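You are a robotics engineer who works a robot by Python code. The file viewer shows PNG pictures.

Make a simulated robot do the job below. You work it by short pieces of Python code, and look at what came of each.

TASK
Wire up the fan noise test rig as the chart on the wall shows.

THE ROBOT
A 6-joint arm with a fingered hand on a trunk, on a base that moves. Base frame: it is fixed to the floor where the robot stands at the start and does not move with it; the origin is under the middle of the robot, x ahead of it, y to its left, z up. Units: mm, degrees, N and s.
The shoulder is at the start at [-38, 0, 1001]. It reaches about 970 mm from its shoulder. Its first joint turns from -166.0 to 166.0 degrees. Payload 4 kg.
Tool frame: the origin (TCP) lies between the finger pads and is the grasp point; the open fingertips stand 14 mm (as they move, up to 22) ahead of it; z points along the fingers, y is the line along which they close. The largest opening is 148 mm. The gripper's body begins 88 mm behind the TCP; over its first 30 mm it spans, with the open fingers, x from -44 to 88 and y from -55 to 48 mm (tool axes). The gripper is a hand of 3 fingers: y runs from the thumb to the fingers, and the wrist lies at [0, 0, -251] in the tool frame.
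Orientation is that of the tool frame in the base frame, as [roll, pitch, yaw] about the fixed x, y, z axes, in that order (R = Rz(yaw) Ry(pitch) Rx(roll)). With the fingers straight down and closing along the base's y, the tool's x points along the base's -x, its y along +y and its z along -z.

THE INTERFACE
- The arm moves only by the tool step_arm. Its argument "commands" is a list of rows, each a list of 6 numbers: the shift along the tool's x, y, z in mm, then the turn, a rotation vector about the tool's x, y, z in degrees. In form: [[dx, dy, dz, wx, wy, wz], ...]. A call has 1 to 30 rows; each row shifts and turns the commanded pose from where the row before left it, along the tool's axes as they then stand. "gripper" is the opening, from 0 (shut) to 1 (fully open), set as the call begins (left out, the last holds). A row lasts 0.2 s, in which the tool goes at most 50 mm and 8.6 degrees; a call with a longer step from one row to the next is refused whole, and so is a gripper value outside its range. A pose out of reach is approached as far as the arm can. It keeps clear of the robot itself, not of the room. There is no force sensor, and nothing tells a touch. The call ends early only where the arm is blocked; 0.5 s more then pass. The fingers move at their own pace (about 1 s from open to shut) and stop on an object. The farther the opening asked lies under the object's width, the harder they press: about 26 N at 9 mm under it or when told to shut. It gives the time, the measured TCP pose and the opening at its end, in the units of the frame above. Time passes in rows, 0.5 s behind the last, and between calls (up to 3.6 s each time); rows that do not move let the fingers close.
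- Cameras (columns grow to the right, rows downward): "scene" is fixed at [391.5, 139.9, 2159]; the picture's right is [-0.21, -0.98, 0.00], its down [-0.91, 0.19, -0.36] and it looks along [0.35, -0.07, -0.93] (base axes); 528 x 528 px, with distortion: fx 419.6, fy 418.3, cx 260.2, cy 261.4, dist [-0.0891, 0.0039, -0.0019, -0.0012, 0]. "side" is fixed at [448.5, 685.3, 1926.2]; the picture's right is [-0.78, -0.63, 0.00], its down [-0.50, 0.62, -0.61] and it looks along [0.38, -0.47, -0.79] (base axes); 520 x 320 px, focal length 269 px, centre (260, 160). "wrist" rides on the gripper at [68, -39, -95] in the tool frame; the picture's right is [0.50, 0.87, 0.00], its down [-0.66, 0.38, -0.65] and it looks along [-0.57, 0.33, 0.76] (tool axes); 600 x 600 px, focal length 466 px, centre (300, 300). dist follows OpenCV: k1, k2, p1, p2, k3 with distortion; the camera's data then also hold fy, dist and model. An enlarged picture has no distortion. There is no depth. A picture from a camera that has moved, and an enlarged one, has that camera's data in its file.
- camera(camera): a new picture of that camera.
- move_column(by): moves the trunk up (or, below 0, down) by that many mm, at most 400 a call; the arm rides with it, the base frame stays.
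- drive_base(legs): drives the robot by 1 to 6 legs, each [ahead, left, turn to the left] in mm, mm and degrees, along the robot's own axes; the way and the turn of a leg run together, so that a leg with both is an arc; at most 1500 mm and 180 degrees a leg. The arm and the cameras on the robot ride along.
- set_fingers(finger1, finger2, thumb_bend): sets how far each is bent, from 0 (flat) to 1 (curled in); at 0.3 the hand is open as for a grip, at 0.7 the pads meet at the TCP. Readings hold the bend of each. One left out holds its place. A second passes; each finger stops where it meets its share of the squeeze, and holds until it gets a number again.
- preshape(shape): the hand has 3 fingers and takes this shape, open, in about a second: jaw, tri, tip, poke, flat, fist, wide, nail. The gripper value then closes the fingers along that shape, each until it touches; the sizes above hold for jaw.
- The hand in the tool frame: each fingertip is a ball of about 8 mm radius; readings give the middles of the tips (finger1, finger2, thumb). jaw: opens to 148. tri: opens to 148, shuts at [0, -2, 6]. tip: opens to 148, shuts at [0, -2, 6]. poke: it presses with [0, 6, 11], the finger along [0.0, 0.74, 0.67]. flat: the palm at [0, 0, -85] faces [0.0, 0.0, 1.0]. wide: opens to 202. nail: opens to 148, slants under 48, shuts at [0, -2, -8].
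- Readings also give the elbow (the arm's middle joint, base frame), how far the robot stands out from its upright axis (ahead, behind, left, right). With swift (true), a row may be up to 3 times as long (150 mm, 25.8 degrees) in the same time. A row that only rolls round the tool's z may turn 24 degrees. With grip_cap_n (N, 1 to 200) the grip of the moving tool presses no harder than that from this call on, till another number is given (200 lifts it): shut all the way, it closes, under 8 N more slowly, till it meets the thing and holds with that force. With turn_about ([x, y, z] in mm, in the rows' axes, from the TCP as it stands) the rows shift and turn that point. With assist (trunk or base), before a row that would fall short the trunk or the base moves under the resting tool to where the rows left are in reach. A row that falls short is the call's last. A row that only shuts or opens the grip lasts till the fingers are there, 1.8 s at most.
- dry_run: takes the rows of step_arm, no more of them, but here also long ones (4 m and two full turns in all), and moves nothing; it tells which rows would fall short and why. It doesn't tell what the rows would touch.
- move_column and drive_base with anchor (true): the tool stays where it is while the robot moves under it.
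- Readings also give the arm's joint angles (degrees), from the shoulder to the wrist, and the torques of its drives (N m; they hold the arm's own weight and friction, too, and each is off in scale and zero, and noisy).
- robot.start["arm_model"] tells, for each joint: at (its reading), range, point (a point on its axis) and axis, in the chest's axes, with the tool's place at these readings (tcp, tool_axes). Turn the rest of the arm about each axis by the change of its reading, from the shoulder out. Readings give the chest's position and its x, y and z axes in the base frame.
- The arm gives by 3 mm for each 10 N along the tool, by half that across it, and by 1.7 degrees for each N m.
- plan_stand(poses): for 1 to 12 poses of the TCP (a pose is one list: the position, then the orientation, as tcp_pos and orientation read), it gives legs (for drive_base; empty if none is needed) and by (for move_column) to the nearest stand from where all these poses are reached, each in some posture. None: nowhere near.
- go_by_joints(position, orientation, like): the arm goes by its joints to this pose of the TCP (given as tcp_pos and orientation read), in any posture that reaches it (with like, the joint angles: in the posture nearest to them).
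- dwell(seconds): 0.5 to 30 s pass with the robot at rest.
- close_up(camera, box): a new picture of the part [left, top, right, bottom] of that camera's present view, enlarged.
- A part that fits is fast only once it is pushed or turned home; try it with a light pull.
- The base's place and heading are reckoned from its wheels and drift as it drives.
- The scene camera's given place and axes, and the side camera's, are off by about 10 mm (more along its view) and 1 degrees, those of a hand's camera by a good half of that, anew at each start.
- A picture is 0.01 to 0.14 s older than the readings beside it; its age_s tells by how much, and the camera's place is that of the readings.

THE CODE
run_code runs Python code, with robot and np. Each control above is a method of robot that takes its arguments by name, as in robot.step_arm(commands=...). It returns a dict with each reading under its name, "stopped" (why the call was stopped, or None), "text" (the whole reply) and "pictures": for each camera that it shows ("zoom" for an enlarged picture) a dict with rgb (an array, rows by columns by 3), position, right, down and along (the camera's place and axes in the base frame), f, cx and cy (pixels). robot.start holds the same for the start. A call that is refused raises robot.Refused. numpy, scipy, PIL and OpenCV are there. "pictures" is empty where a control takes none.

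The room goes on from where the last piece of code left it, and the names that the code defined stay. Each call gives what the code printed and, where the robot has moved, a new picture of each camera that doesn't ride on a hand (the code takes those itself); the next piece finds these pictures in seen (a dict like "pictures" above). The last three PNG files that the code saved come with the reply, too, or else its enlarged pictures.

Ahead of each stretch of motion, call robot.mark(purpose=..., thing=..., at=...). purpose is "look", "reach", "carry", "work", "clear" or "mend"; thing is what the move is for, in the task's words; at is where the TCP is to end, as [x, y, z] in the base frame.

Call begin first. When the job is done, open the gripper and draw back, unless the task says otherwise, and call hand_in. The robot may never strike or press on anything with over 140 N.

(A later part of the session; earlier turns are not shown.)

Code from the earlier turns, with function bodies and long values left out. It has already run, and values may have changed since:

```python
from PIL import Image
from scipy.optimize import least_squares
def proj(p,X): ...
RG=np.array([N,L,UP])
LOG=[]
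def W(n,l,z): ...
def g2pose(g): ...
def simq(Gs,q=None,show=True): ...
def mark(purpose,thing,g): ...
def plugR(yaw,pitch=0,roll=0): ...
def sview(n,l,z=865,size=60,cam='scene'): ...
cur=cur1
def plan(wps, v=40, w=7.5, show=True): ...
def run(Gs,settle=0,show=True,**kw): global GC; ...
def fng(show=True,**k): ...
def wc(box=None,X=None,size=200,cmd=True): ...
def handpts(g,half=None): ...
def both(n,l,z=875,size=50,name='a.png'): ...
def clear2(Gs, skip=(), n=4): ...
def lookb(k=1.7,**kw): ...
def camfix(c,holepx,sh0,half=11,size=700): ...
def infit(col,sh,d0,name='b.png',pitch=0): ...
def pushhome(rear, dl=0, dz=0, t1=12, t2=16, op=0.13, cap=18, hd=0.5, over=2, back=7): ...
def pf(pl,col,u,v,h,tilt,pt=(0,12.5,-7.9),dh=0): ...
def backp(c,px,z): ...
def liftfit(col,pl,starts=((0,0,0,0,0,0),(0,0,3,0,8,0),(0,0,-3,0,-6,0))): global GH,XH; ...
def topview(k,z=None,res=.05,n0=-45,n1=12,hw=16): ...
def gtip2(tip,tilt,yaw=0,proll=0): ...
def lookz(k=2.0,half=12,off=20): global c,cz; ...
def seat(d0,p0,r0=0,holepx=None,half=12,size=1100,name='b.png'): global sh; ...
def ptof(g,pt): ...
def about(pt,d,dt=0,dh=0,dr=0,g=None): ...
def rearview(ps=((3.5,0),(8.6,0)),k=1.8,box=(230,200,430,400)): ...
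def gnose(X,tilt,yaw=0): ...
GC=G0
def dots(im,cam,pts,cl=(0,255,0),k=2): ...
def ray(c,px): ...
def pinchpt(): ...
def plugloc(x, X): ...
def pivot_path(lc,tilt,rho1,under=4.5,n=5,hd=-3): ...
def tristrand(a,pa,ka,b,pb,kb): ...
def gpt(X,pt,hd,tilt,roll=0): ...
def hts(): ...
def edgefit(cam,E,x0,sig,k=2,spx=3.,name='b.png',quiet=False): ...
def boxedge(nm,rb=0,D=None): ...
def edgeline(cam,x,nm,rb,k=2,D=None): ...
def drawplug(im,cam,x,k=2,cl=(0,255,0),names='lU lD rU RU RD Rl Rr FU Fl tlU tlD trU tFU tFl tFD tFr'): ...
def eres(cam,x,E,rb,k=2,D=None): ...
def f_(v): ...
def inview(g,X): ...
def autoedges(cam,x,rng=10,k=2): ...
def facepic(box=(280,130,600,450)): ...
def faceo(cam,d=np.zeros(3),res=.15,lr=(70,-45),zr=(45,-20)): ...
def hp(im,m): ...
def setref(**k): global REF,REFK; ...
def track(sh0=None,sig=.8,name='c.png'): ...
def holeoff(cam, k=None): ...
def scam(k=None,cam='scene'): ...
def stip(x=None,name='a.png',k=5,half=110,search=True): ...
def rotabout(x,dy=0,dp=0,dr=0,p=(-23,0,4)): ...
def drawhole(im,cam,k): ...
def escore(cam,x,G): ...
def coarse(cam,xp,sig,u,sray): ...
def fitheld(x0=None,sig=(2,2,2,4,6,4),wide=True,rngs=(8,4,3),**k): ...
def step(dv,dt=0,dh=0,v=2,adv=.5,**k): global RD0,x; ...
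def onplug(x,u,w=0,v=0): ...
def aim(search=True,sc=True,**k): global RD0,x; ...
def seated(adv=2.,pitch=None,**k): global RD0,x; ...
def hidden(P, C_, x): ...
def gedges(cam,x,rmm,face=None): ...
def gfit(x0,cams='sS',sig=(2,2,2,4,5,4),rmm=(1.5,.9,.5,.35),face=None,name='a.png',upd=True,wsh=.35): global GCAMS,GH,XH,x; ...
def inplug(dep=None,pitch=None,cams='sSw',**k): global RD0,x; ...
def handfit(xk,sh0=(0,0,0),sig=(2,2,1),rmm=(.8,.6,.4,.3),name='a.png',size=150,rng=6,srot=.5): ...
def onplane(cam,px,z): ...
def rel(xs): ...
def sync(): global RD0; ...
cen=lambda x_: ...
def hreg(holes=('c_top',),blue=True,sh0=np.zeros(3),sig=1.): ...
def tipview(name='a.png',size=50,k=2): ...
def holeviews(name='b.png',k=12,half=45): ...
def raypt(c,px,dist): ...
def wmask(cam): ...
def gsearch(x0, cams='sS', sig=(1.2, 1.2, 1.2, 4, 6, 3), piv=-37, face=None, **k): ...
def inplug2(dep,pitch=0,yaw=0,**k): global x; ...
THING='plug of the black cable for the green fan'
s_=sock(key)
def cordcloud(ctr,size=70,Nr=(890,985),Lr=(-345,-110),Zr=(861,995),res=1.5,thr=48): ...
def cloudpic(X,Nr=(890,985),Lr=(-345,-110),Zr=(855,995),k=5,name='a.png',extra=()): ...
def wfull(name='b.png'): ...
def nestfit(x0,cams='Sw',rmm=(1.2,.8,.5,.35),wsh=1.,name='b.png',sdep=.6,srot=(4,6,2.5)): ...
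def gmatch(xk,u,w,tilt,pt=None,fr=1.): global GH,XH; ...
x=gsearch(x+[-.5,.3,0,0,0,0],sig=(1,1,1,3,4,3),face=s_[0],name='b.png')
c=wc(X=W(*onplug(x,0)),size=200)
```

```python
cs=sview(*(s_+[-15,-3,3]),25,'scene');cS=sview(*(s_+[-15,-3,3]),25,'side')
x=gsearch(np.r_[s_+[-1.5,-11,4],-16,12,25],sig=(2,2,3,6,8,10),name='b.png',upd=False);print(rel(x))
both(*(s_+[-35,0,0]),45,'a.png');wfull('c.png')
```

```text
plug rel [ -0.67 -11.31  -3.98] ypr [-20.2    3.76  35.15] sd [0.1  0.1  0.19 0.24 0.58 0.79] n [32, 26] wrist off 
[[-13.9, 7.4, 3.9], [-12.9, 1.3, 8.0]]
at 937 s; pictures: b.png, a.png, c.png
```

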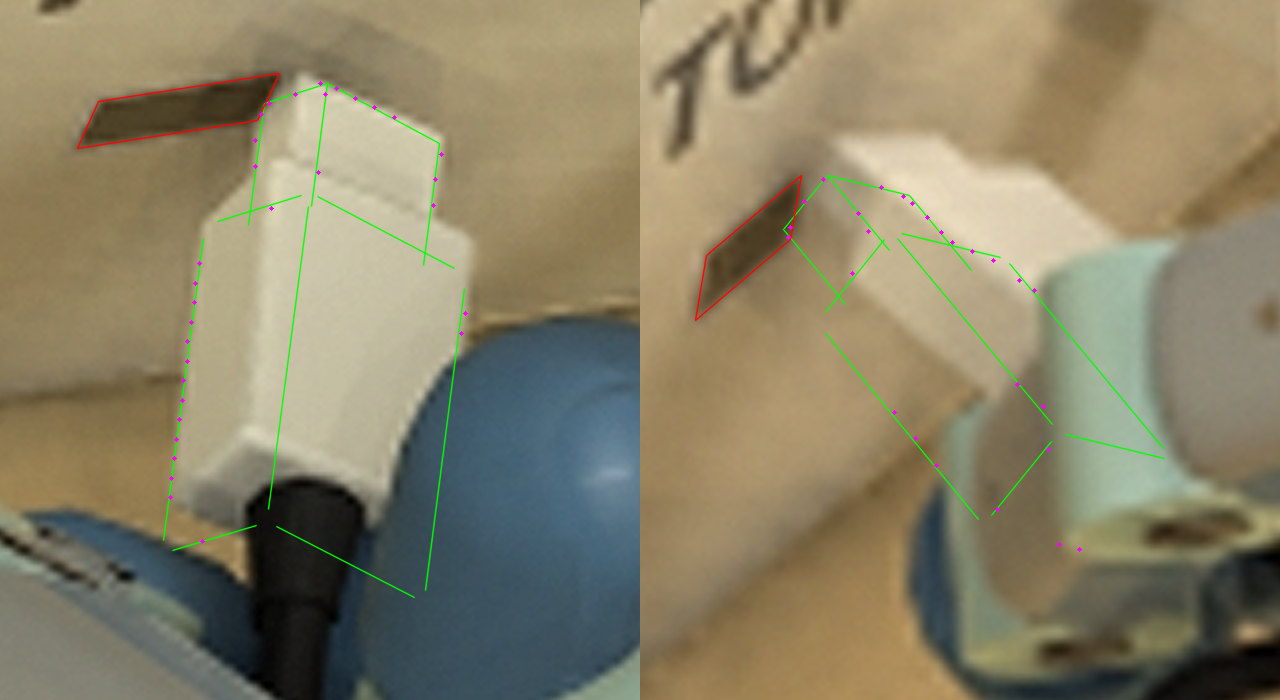

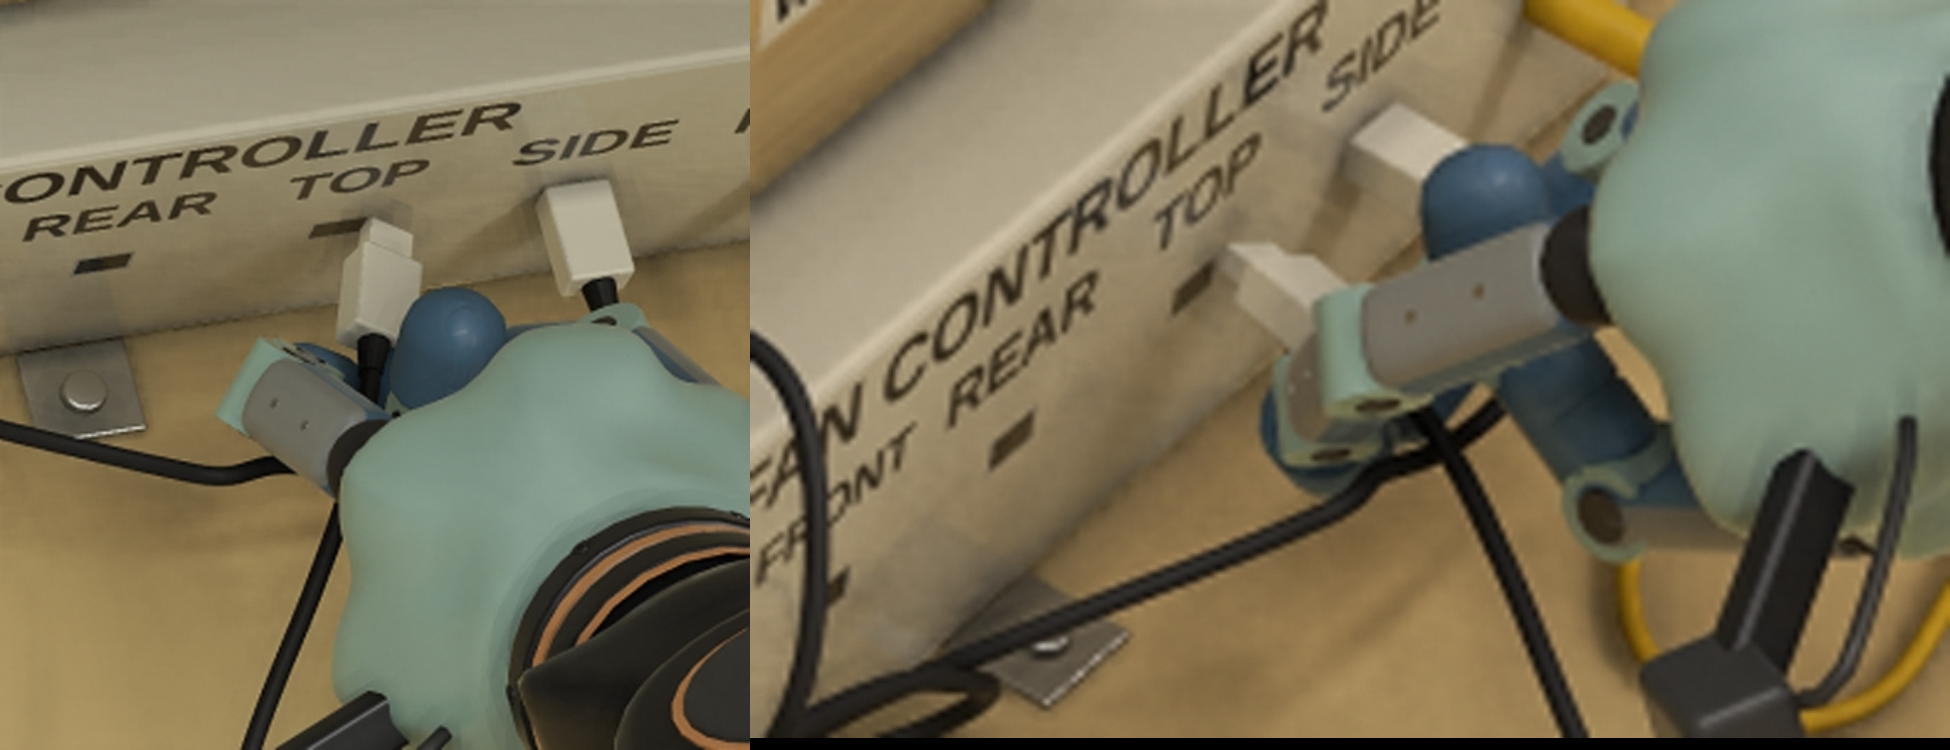

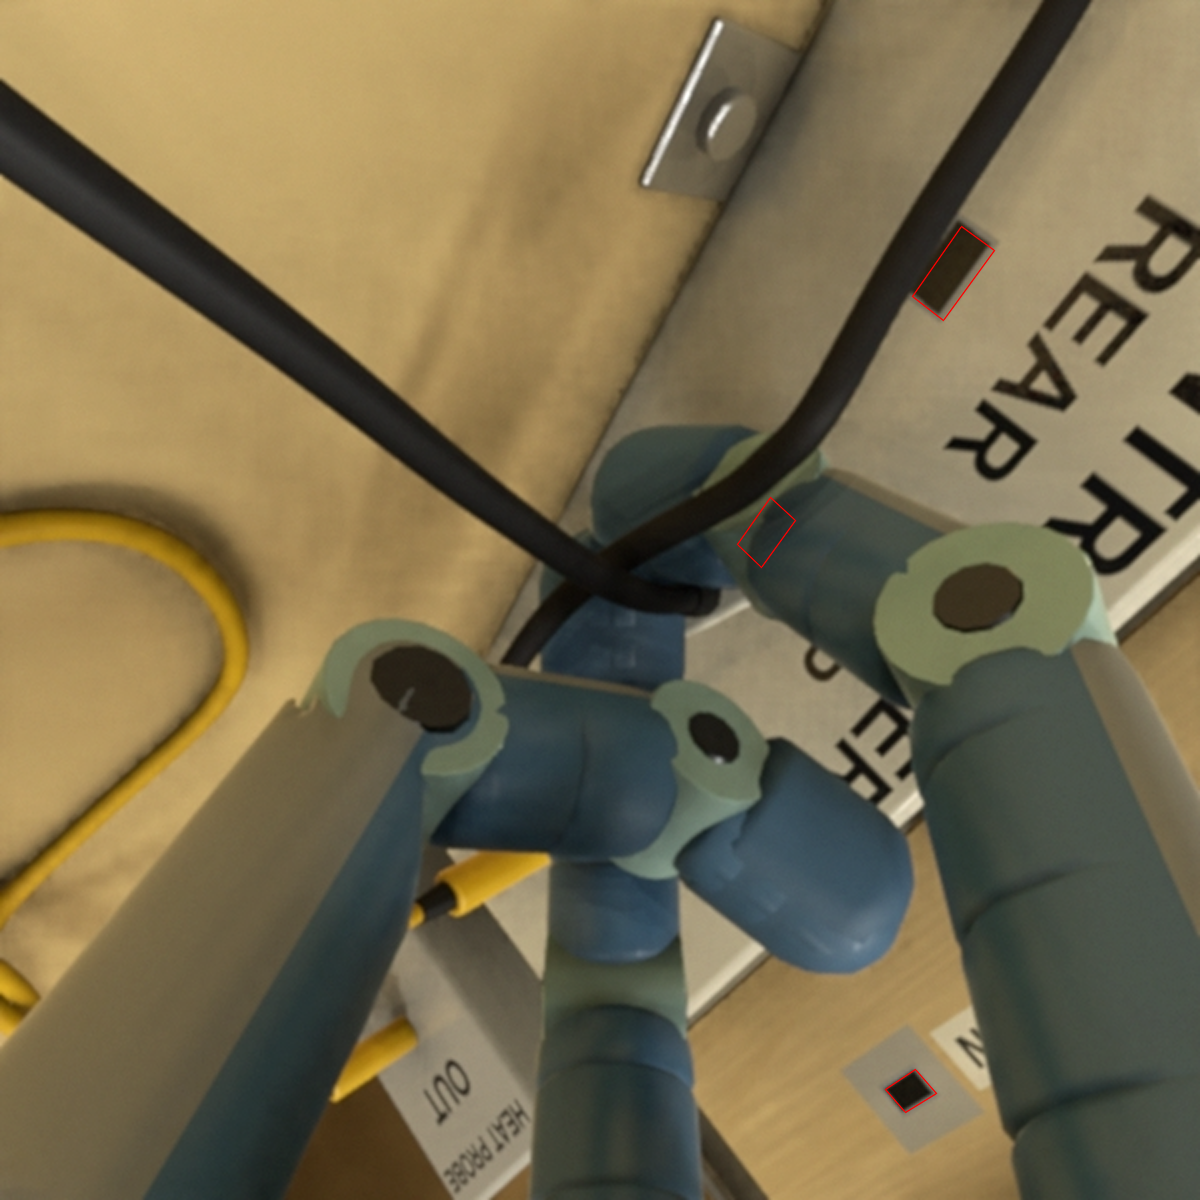

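```python
def cornerfit(x0,pts,xlast,cams=None):
    cams=GCAMS if cams is None else cams;ob=[]
    for i,c_ in enumerate(cams):
        _,sc=gedges(c_,xlast,.5,None);k=max(1,round(15/sc));cx,cy=(proj(c_,W(*onplug(xlast,15)))*k).astype(int)
        for (u,v,w),(px,py) in pts[i]: ob.append((c_,(u,w,v),(np.array([px-640*i+cx-320,py+cy-350])-(k-1)/2)/k,sc))
    o=least_squares(lambda x:np.concatenate([(proj(c_,W(*onplug(x,*p)))-q)/sc for c_,p,q,sc in ob]),x0,loss='soft_l1',f_scale=.4);print(o.x[:3]-s_,o.x[3:],o.fun.round(1));return o.x
pts=[[((30,4.8,2.5),(298,72)),((30,-4.8,2.5),(444,135)),((22,7,4.5),(272,162)),((22,-7,4.5),(474,232)),((0,7,4.5),(245,430)),((0,7,-4.5),(168,502)),((22,7,-4.5),(203,220))],
     [((30,4.8,2.5),(832,137)),((30,-4.8,2.5),(940,134)),((22,-7,4.5),(1035,167)),((22,7,-4.5),(848,273))]]
x0=cornerfit(x,pts,x)
x=gfit(x0,'sS',rmm=(.8,.5,.35),name='b.png');print(rel(x),[plugloc(x,ptof(GC,p))+[30,0,0] for p in cur['fingertips']])
```

```text
[-4.55 -8.04  4.45] [-21.12 -11.75  19.71] [ 0.1 -0.2 -0.3 -0.2  0.3 -1.3  0.4 -0.1  0.2 -0.1 -0.3  0.5 -0.8  0.1  0.1  0.   0.2  0.3  0.4 -0.3 -0.4  0.6]
plug rel [-4.67 -8.12  4.49] ypr [-21.5  -10.96  18.43] sd [0.06 0.07 0.1  0.19 0.27 0.41] n [68, 55] wrist off 
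[[-8.0, -2.4, -11.1], [-6.8, -9.3, -8.7]] [array([ -7.99,  -2.37, -11.14]), array([-6.82, -9.29, -8.74]), array([-24.97,   2.94,  36.17])]
at 937 s; pictures: b.png
```

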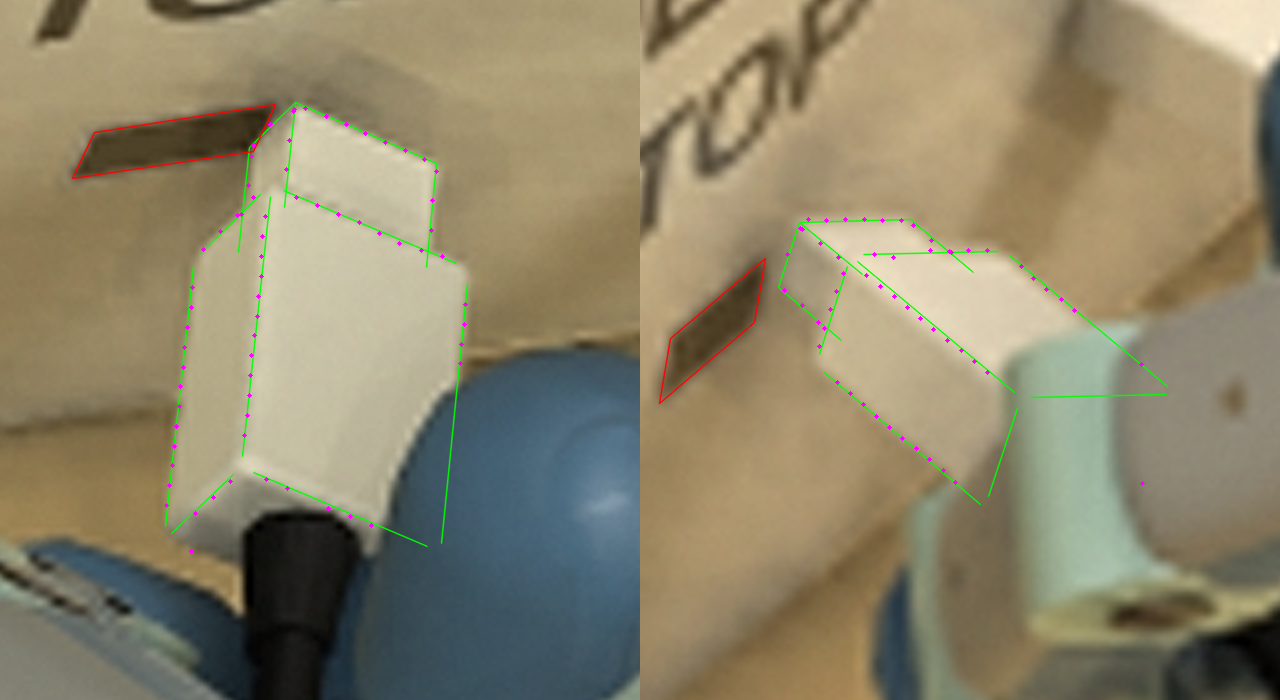

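```python
mark('mend',THING,GC+[-3,1,-3,0,0,0]);xa=x.copy()
run([GC+[-1.5,.5,-1.5,0,0,0],GC+[-3,1,-3,0,0,0]],settle=1)
try: x=gsearch(xa+[0,0,-1,0,0,0],sig=(2,2,2.5,4,6,5),name='a.png');print(rel(x))
except Exception as e: print(e)
both(*(s_+[-35,0,0]),45,'b.png')
```

```text
t 938.5 g [ 935.43 -277.53  909.84   -2.53   43.9     3.5 ] err [-1.2  -2.15  0.17  0.14 -0.1   0.04] q [ 28.2  14.7  96.4  59.4  28.4 -68.1] tips [[8.5, 0.8, 4.6], [-2.5, -0.2, 1.8]]
plug rel [-1.3  -7.34 -3.64] ypr [-14.29 -15.44  21.91] sd [0.08 0.13 0.16 0.35 0.32 0.48] n [43, 40] wrist off 
[[-14.1, 3.9, -14.0], [-14.7, -6.4, -9.3]]
at 939 s; pictures: scene, side, a.png, b.png
```

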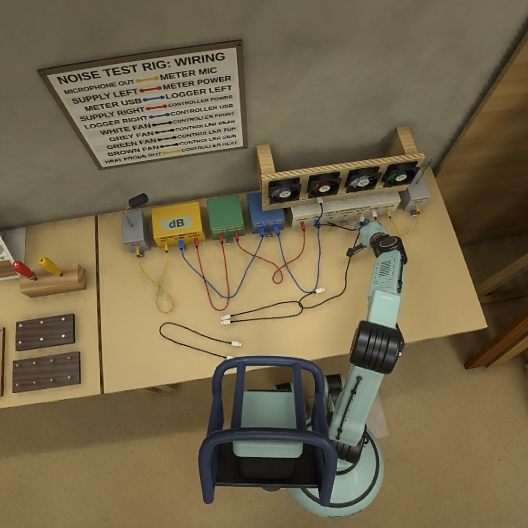

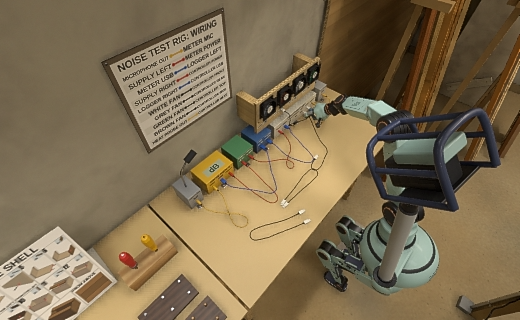

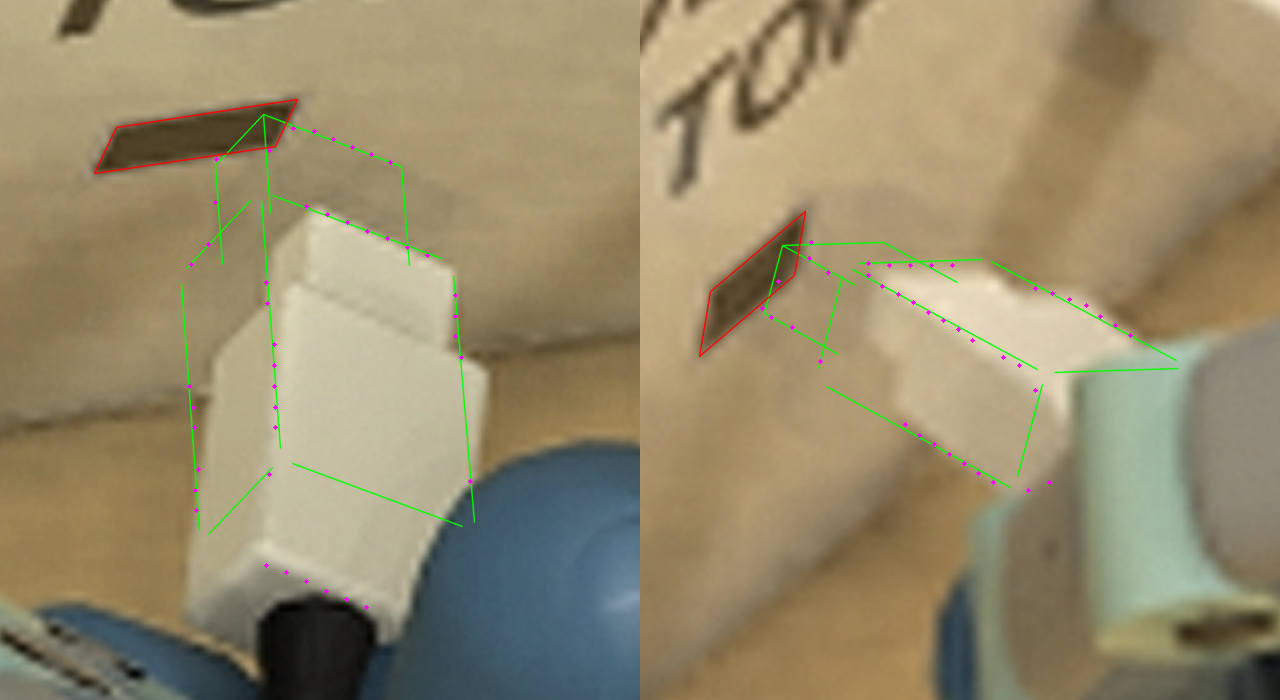

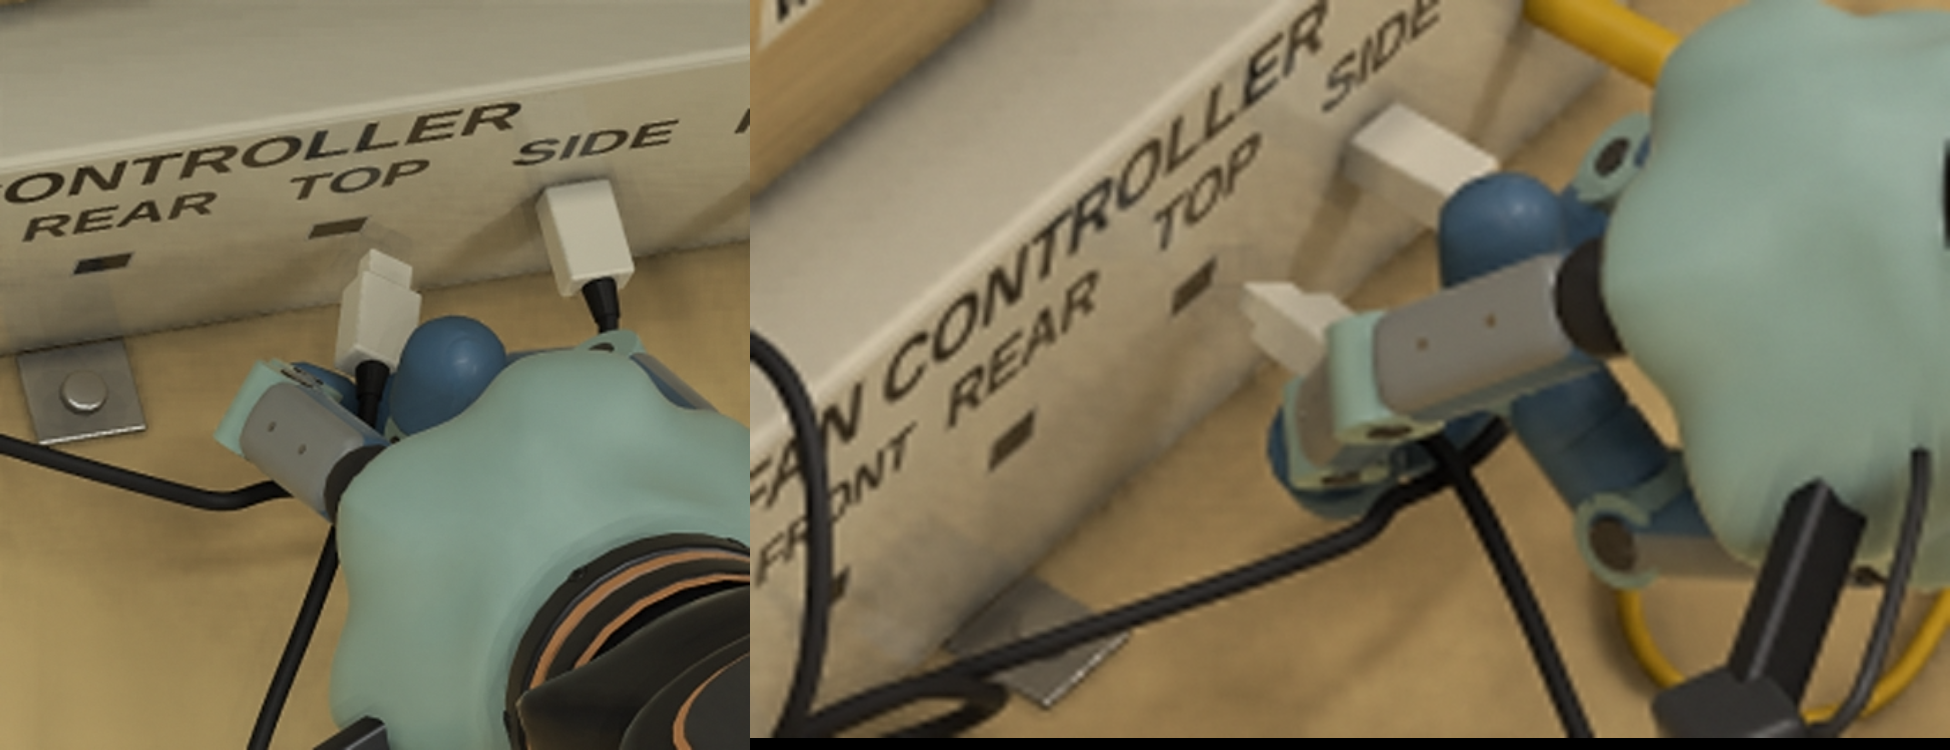

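```python
pts=[[((30,4.8,2.5),(310,205)),((30,-4.8,2.5),(455,272)),((22,7,4.5),(283,283)),((22,-7,4.5),(489,372)),((0,7,4.5),(262,548)),((0,7,-4.5),(186,615)),((22,7,-4.5),(215,355))],
     [((30,4.8,2.5),(868,265)),((30,-4.8,2.5),(985,266)),((22,-7,4.5),(1075,290)),((22,7,-4.5),(897,402))]]
x0=cornerfit(xa,pts,x)
x=gfit(x0,'sS',rmm=(.8,.5,.35),name='b.png');print(rel(x),[plugloc(x,ptof(GC,p))+[30,0,0] for p in cur['fingertips']],cur['bend']);wfull('c.png')
```

```text
[-8.98 -7.88 -1.48] [-21.32 -14.78  19.76] [ 0.1  0.  -0.3 -0.2  0.4 -0.8  0.2 -0.5  0.2 -0.1 -0.4  1.  -0.7  0.1  0.5  0.1  0.1  0.1  0.6 -0.2 -0.8  0.3]
plug rel [-9.01 -8.23 -1.72] ypr [-22.37 -13.78  18.04] sd [0.06 0.06 0.11 0.18 0.3  0.44] n [65, 44] wrist off 
[[-8.2, 2.5, -12.1], [-7.1, -7.9, -7.7]] [array([ -8.17,   2.54, -12.08]), array([-7.14, -7.93, -7.69]), array([-27.12,   3.21,  37.23])] [0.7, 0.73, 1.0]
at 939 s; pictures: b.png, c.png
```

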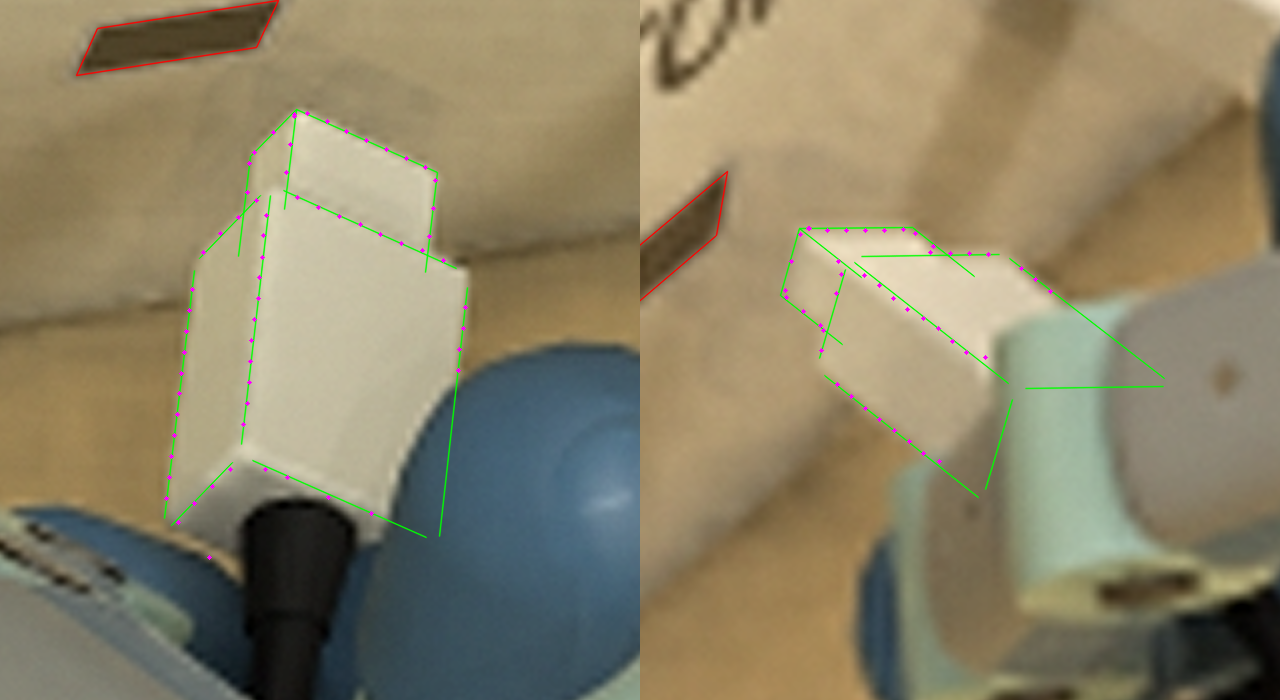

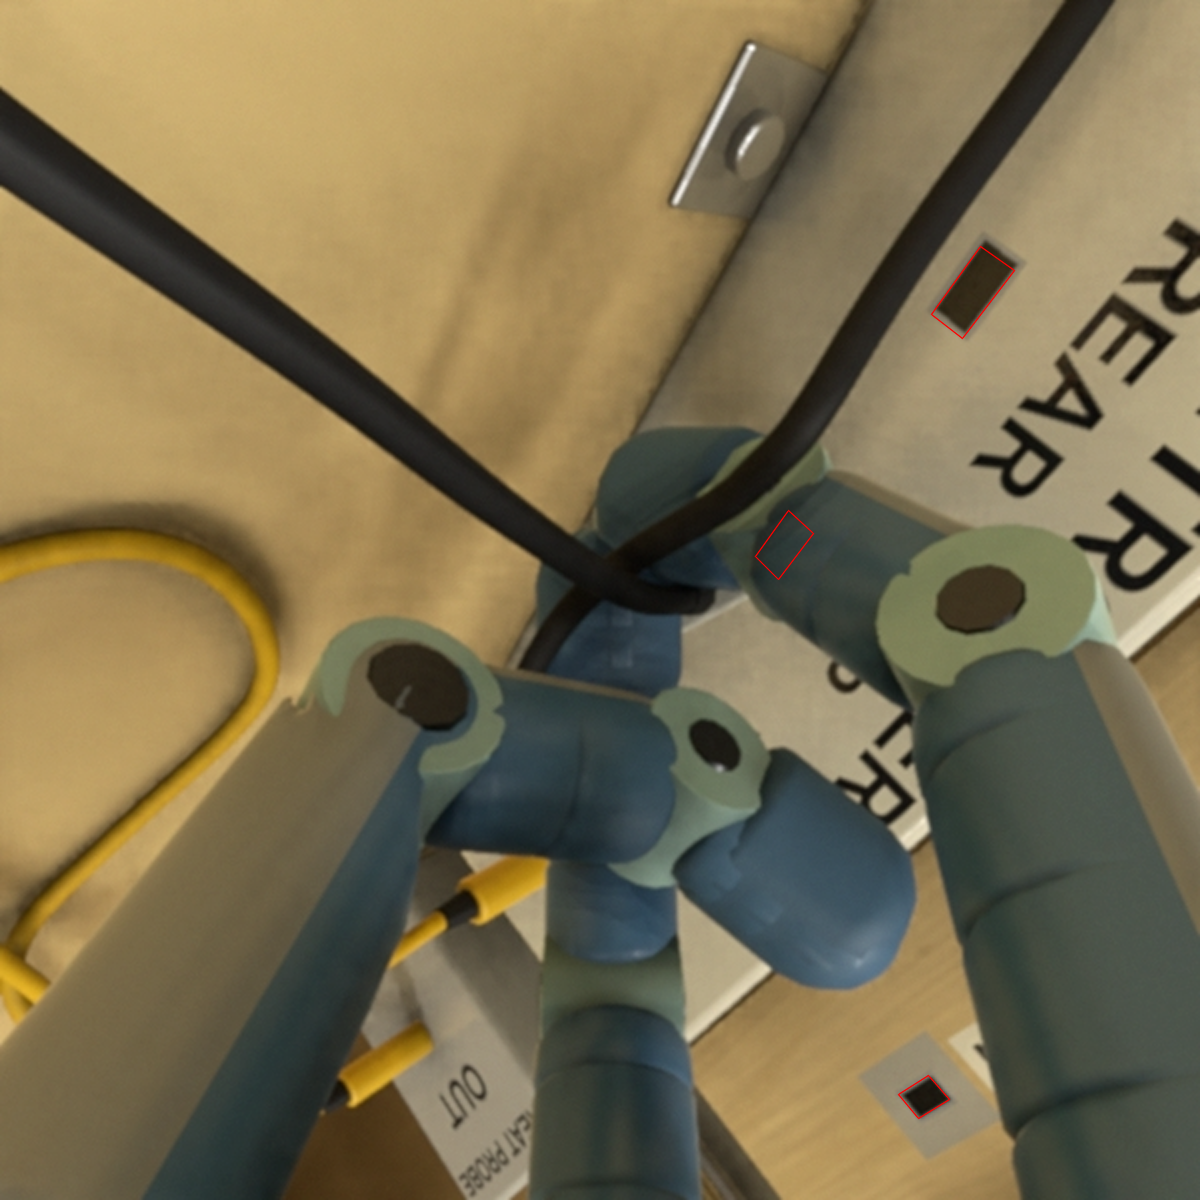

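```python
xa=x.copy();P_,R_=g2pose(GC);pv=R_.T@(W(*onplug(xa,-7))-P_);print('V point in tool',pv)
gm=gmatch(np.r_[xa[:3],-18,0,17],-2.2,2.9,44)
g=gpt(onplug(xa,-7)+[-2,0,18],pv,gm[3],44,gm[5]);print(g)
g1=gpt(onplug(xa,-7)+[-1,0,9],pv,GC[3]+(gm[3]-GC[3])*.4,44,GC[5]+(gm[5]-GC[5])*.4)
Gs,ok=plan([g1,g],v=4,w=3);simq(Gs);print(clear2(Gs),ok,len(Gs))
```

```text
V point in tool [ 2.09  9.11 -2.  ]
[ 934.08 -274.5   927.06  -18.     44.     17.  ]
9 rows 1 0 every row is in reach []
n 9 end q [ 27.  12.  98.  63.  26. -50.] min [ 27.  12.  96.  59.  26. -66.] max [ 28.  14.  98.  63.  28. -50.] step [0. 0. 0. 1. 1. 3.] err 0.0
[(30.4, 'table', 'f1tip'), (30.7, 'table', 'f2tip'), (33.2, 'device', 'f1tip'), (34.4, 'c_side', 'f2dip')] True 9
at 939 s; pictures: scene, side
```

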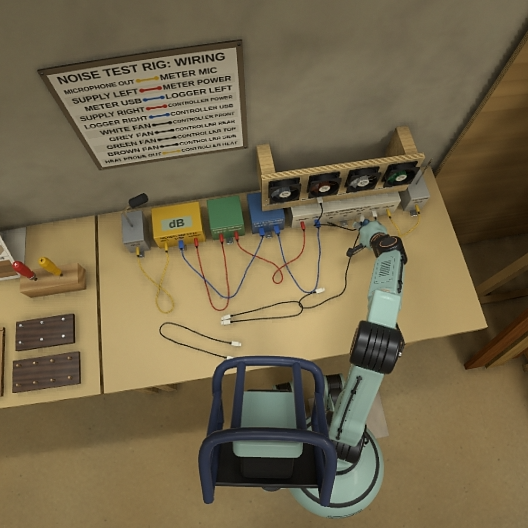

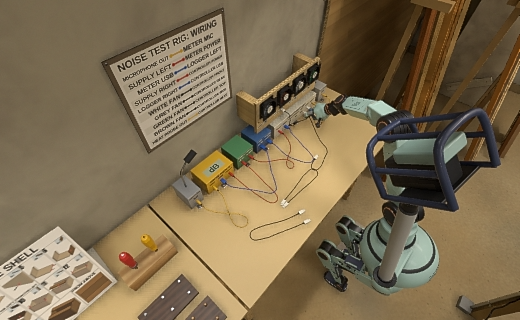

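```python
mark('mend',THING,g);run(Gs,settle=1)
xp=np.r_[0,0,0,-22,0,20.];xp[:3]=ptof(GC,pv)+RG@plugR(*xp[3:])@[37,0,0]
x=gsearch(xp,sig=(2,2,2.5,6,9,6),name='b.png');print(rel(x));wfull('c.png');both(*onplug(x,0),35,'a.png')
```

```text
t 940.8 g [ 930.85 -276.74  927.37  -18.03   43.5    17.3 ] err [-3.23 -2.24  0.31 -0.03 -0.5   0.3 ] q [ 27.9  12.3  98.1  62.1  26.6 -49.6] tips [[6.1, 1.1, 4.4], [-2.5, -0.2, 1.8]]
plug rel [ -9.02 -15.88  27.34] ypr [-24.71   1.57  16.27] sd [0.09 0.18 0.18 0.45 0.43 0.92] n [30, 27] wrist off 
[[-13.3, 8.1, -12.4], [-15.1, -0.7, -11.4]]
at 941 s; pictures: scene, side, b.png, c.png, a.png
```

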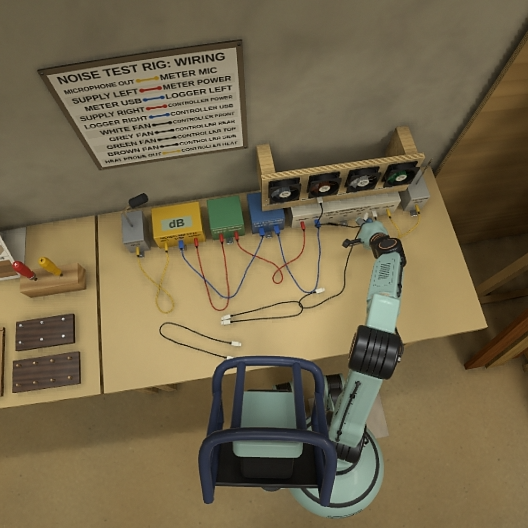

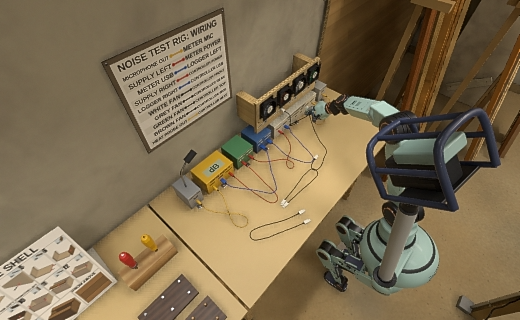

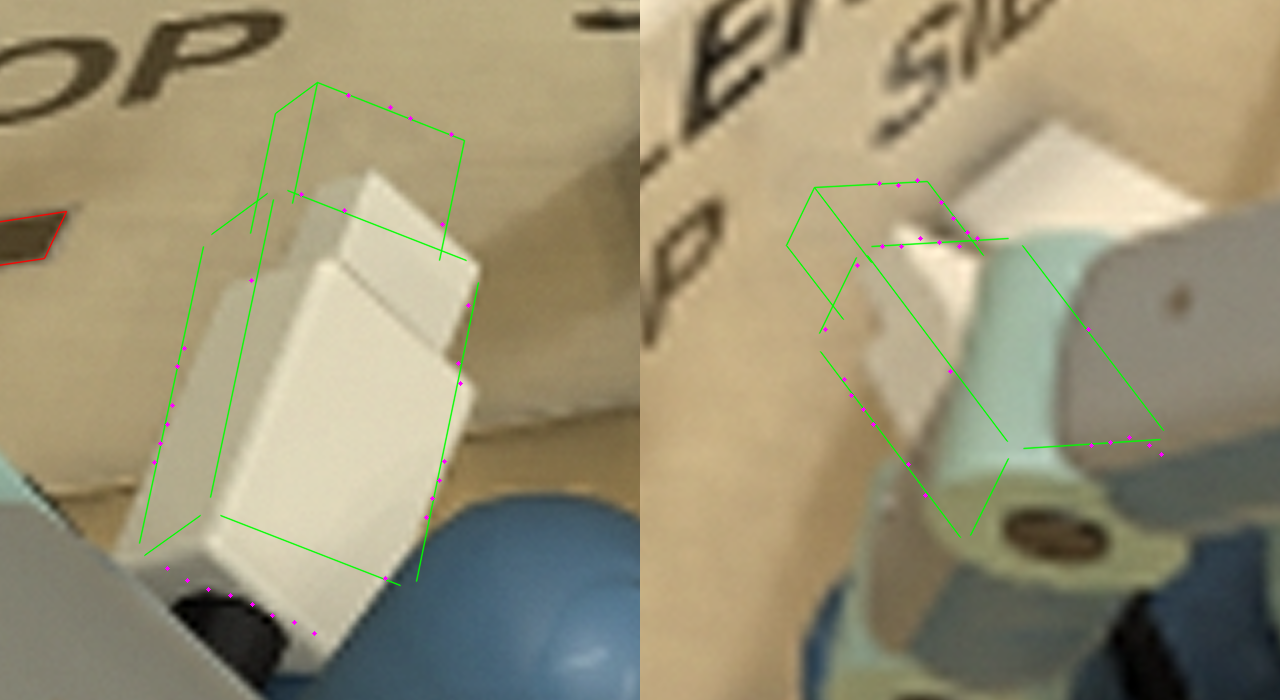

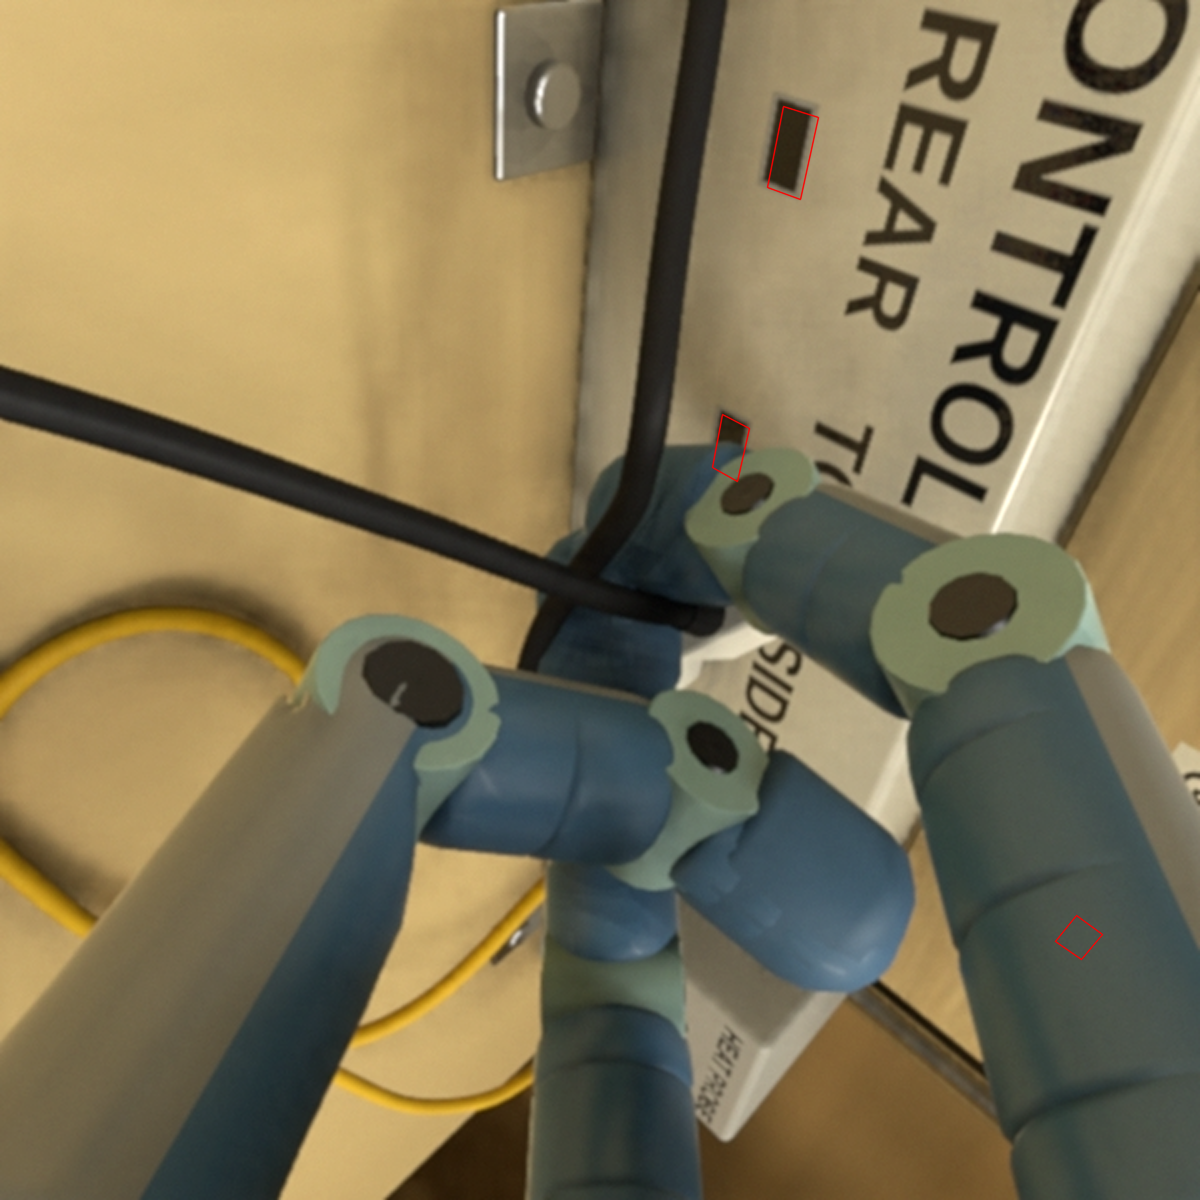

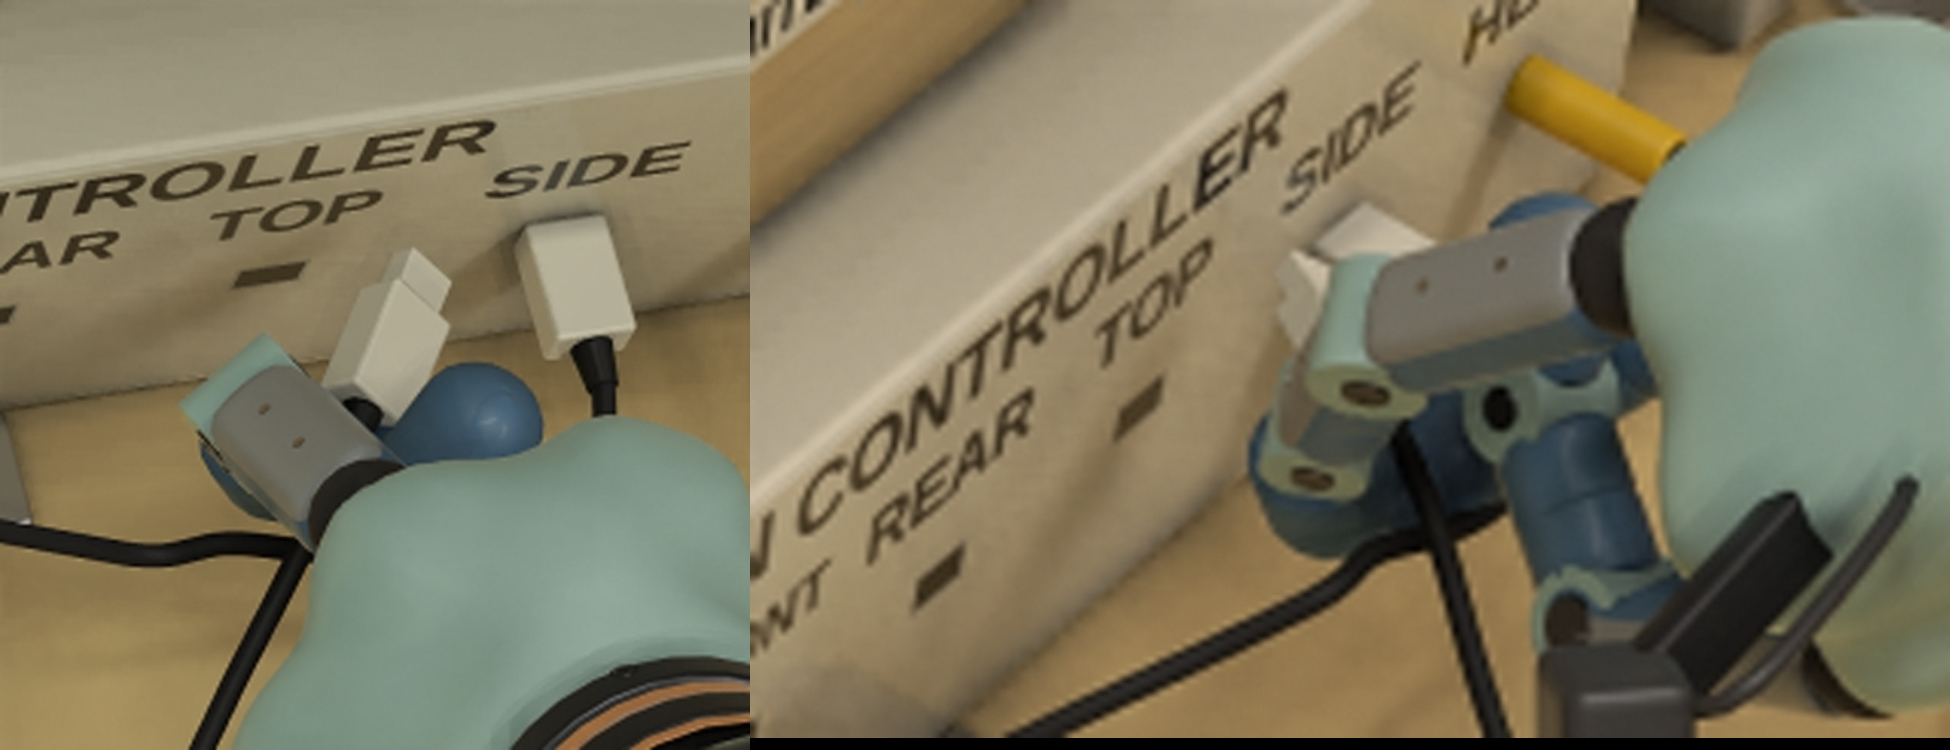

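```python
pts=[[((30,4.8,2.5),(372,168)),((30,-4.8,2.5),(482,268)),((22,7,4.5),(332,256)),((22,-7,4.5),(480,392)),((0,7,4.5),(205,540)),((0,7,-4.5),(118,555)),((22,7,-4.5),(228,287)),((0,-7,4.5),(335,660))],
     [((30,4.8,2.5),(897,220)),((30,4.8,-2.5),(857,262)),((22,7,-4.5),(863,355))]]
x0=cornerfit(x+[0,0,0,-10,0,10],pts,x)
x=gfit(x0,'sS',rmm=(.8,.5,.35),name='b.png');print(rel(x),[plugloc(x,ptof(GC,p))+[30,0,0] for p in cur['fingertips']],cur['bend'])
print([(nm,(plugloc(x,p)+[30,0,0]).round(1).tolist(),r) for nm,p,r in handpts(GC) if nm[:2] in('f1','f2')])
c=wc(X=W(*onplug(x,-5)),size=150);Image.fromarray(np.clip(c['rgb']*1.8,0,255).astype(np.uint8)).resize((900,900)).save('c.png')
```

```text
[-15.23 -16.24  25.89] [-34.93  -5.48  33.5 ] [ 0.2  0.1 -0.   0.2 -0.  -0.8  0.4 -0.   0.  -0.3 -1.6  0.9 -0.7 -0.4  1.6  1.4  0.3 -0.3 -0.   0.7 -0.6 -0.2]
plug rel [-14.94 -16.41  25.35] ypr [-34.31  -5.01  32.11] sd [0.07 0.07 0.14 0.16 0.3  0.48] n [82, 26] wrist off 
[[-8.8, 0.0, -14.5], [-8.9, -8.4, -11.1]] [array([ -8.78,   0.02, -14.45]), array([ -8.88,  -8.4 , -11.06]), array([-20.05,   4.56,  37.93])] [0.71, 0.73, 1.0]
[('f1tip', [-8.3, 1.3, -14.8], 8.5), ('f1dip', [-17.9, 14.0, -1.7], 9), ('f1pip', [-33.1, 35.6, 22.5], 10.5), ('f1base', [-68.5, 31.7, 61.5], 15), ('f2tip', [-7.7, -9.2, -10.8], 8.5), ('f2dip', [-8.6, -17.9, 7.6], 9), ('f2pip', [-13.1, -30.3, 41.1], 10.5), ('f2base', [-49.2, -28.8, 78.7], 15)]
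at 941 s; pictures: b.png, c.png
```

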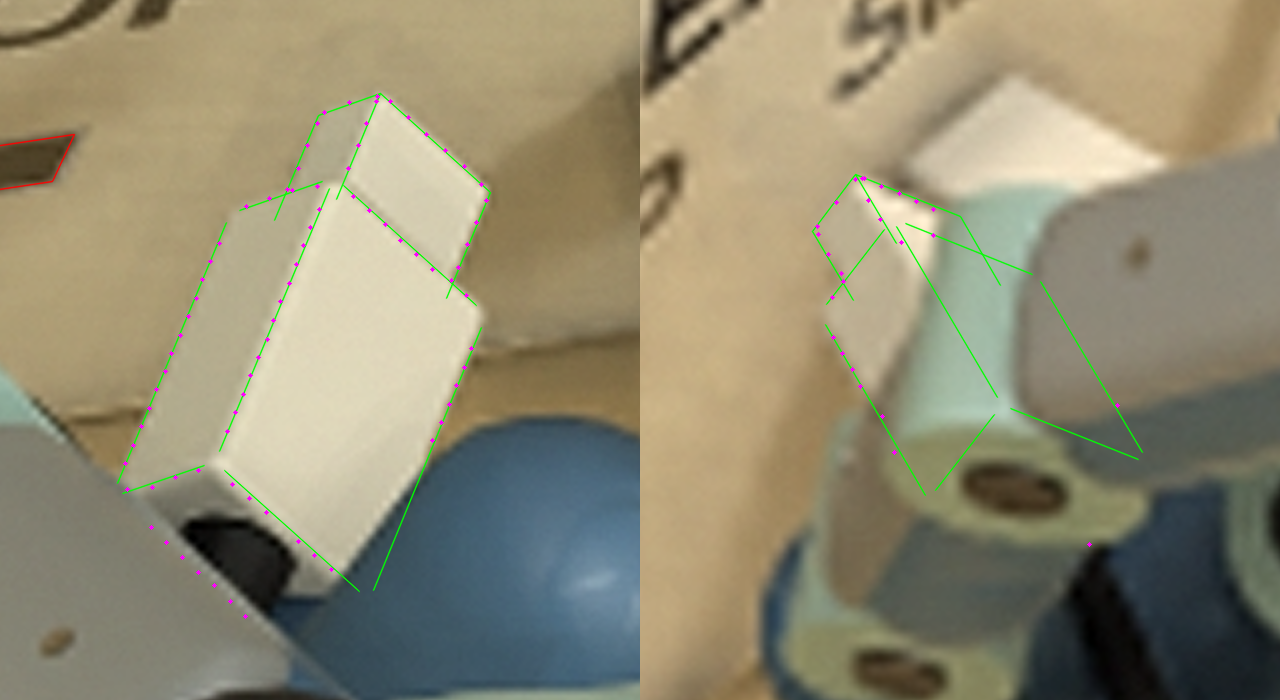

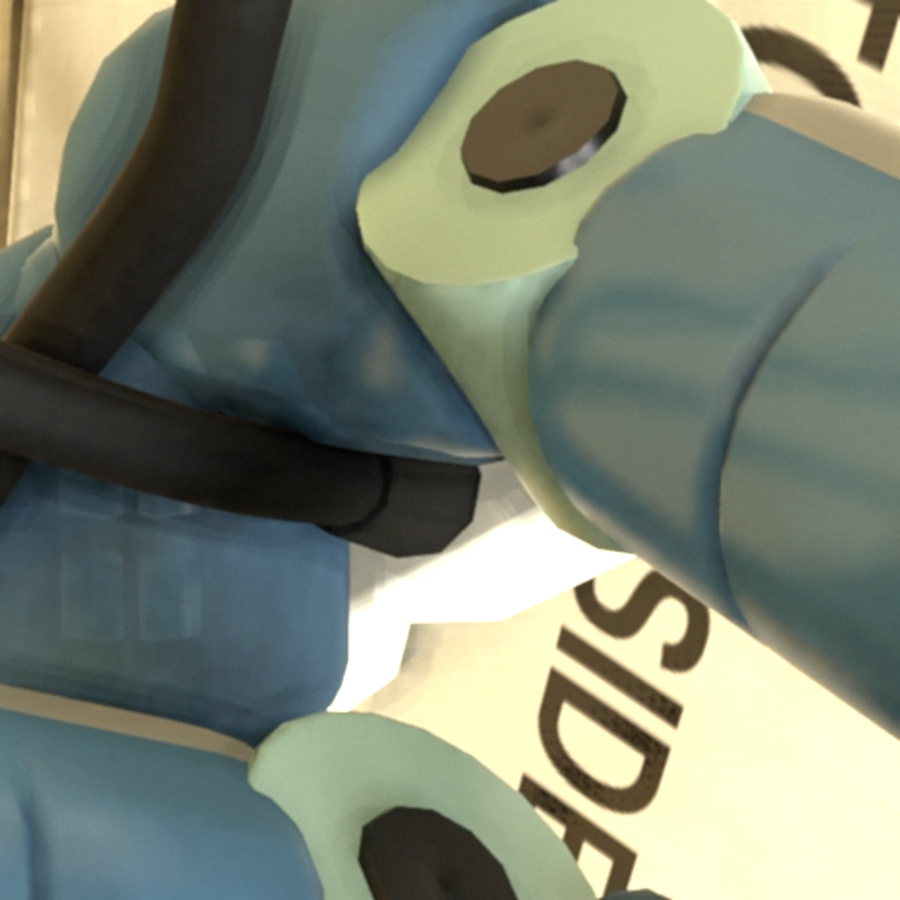

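```python
xa=x.copy()
fng(a=.705,b=.705)
c=wc(X=W(*onplug(xa,-5)),size=150);Image.fromarray(np.clip(c['rgb']*1.6,0,255).astype(np.uint8)).resize((900,900)).save('c.png')
x=gsearch(xa+[0,1,-3,3,0,-3],sig=(2,2,2.5,6,7,6),name='b.png');print(rel(x))
```

```text
t 941.9 bend [0.7, 0.7, 1.0] [[7.1, 4.6, 6.4], [-7.4, 3.7, 4.4], [-0.1, 27.2, -42.2]] w 38.5
plug rel [-11.73 -17.25  30.63] ypr [-32.16   5.54  15.23] sd [0.1  0.08 0.18 0.18 0.55 0.58] n [62, 21] wrist off 
[[-10.0, 7.1, -11.3], [-8.8, -7.5, -11.0]]
at 942 s; pictures: scene, side, c.png, b.png
```

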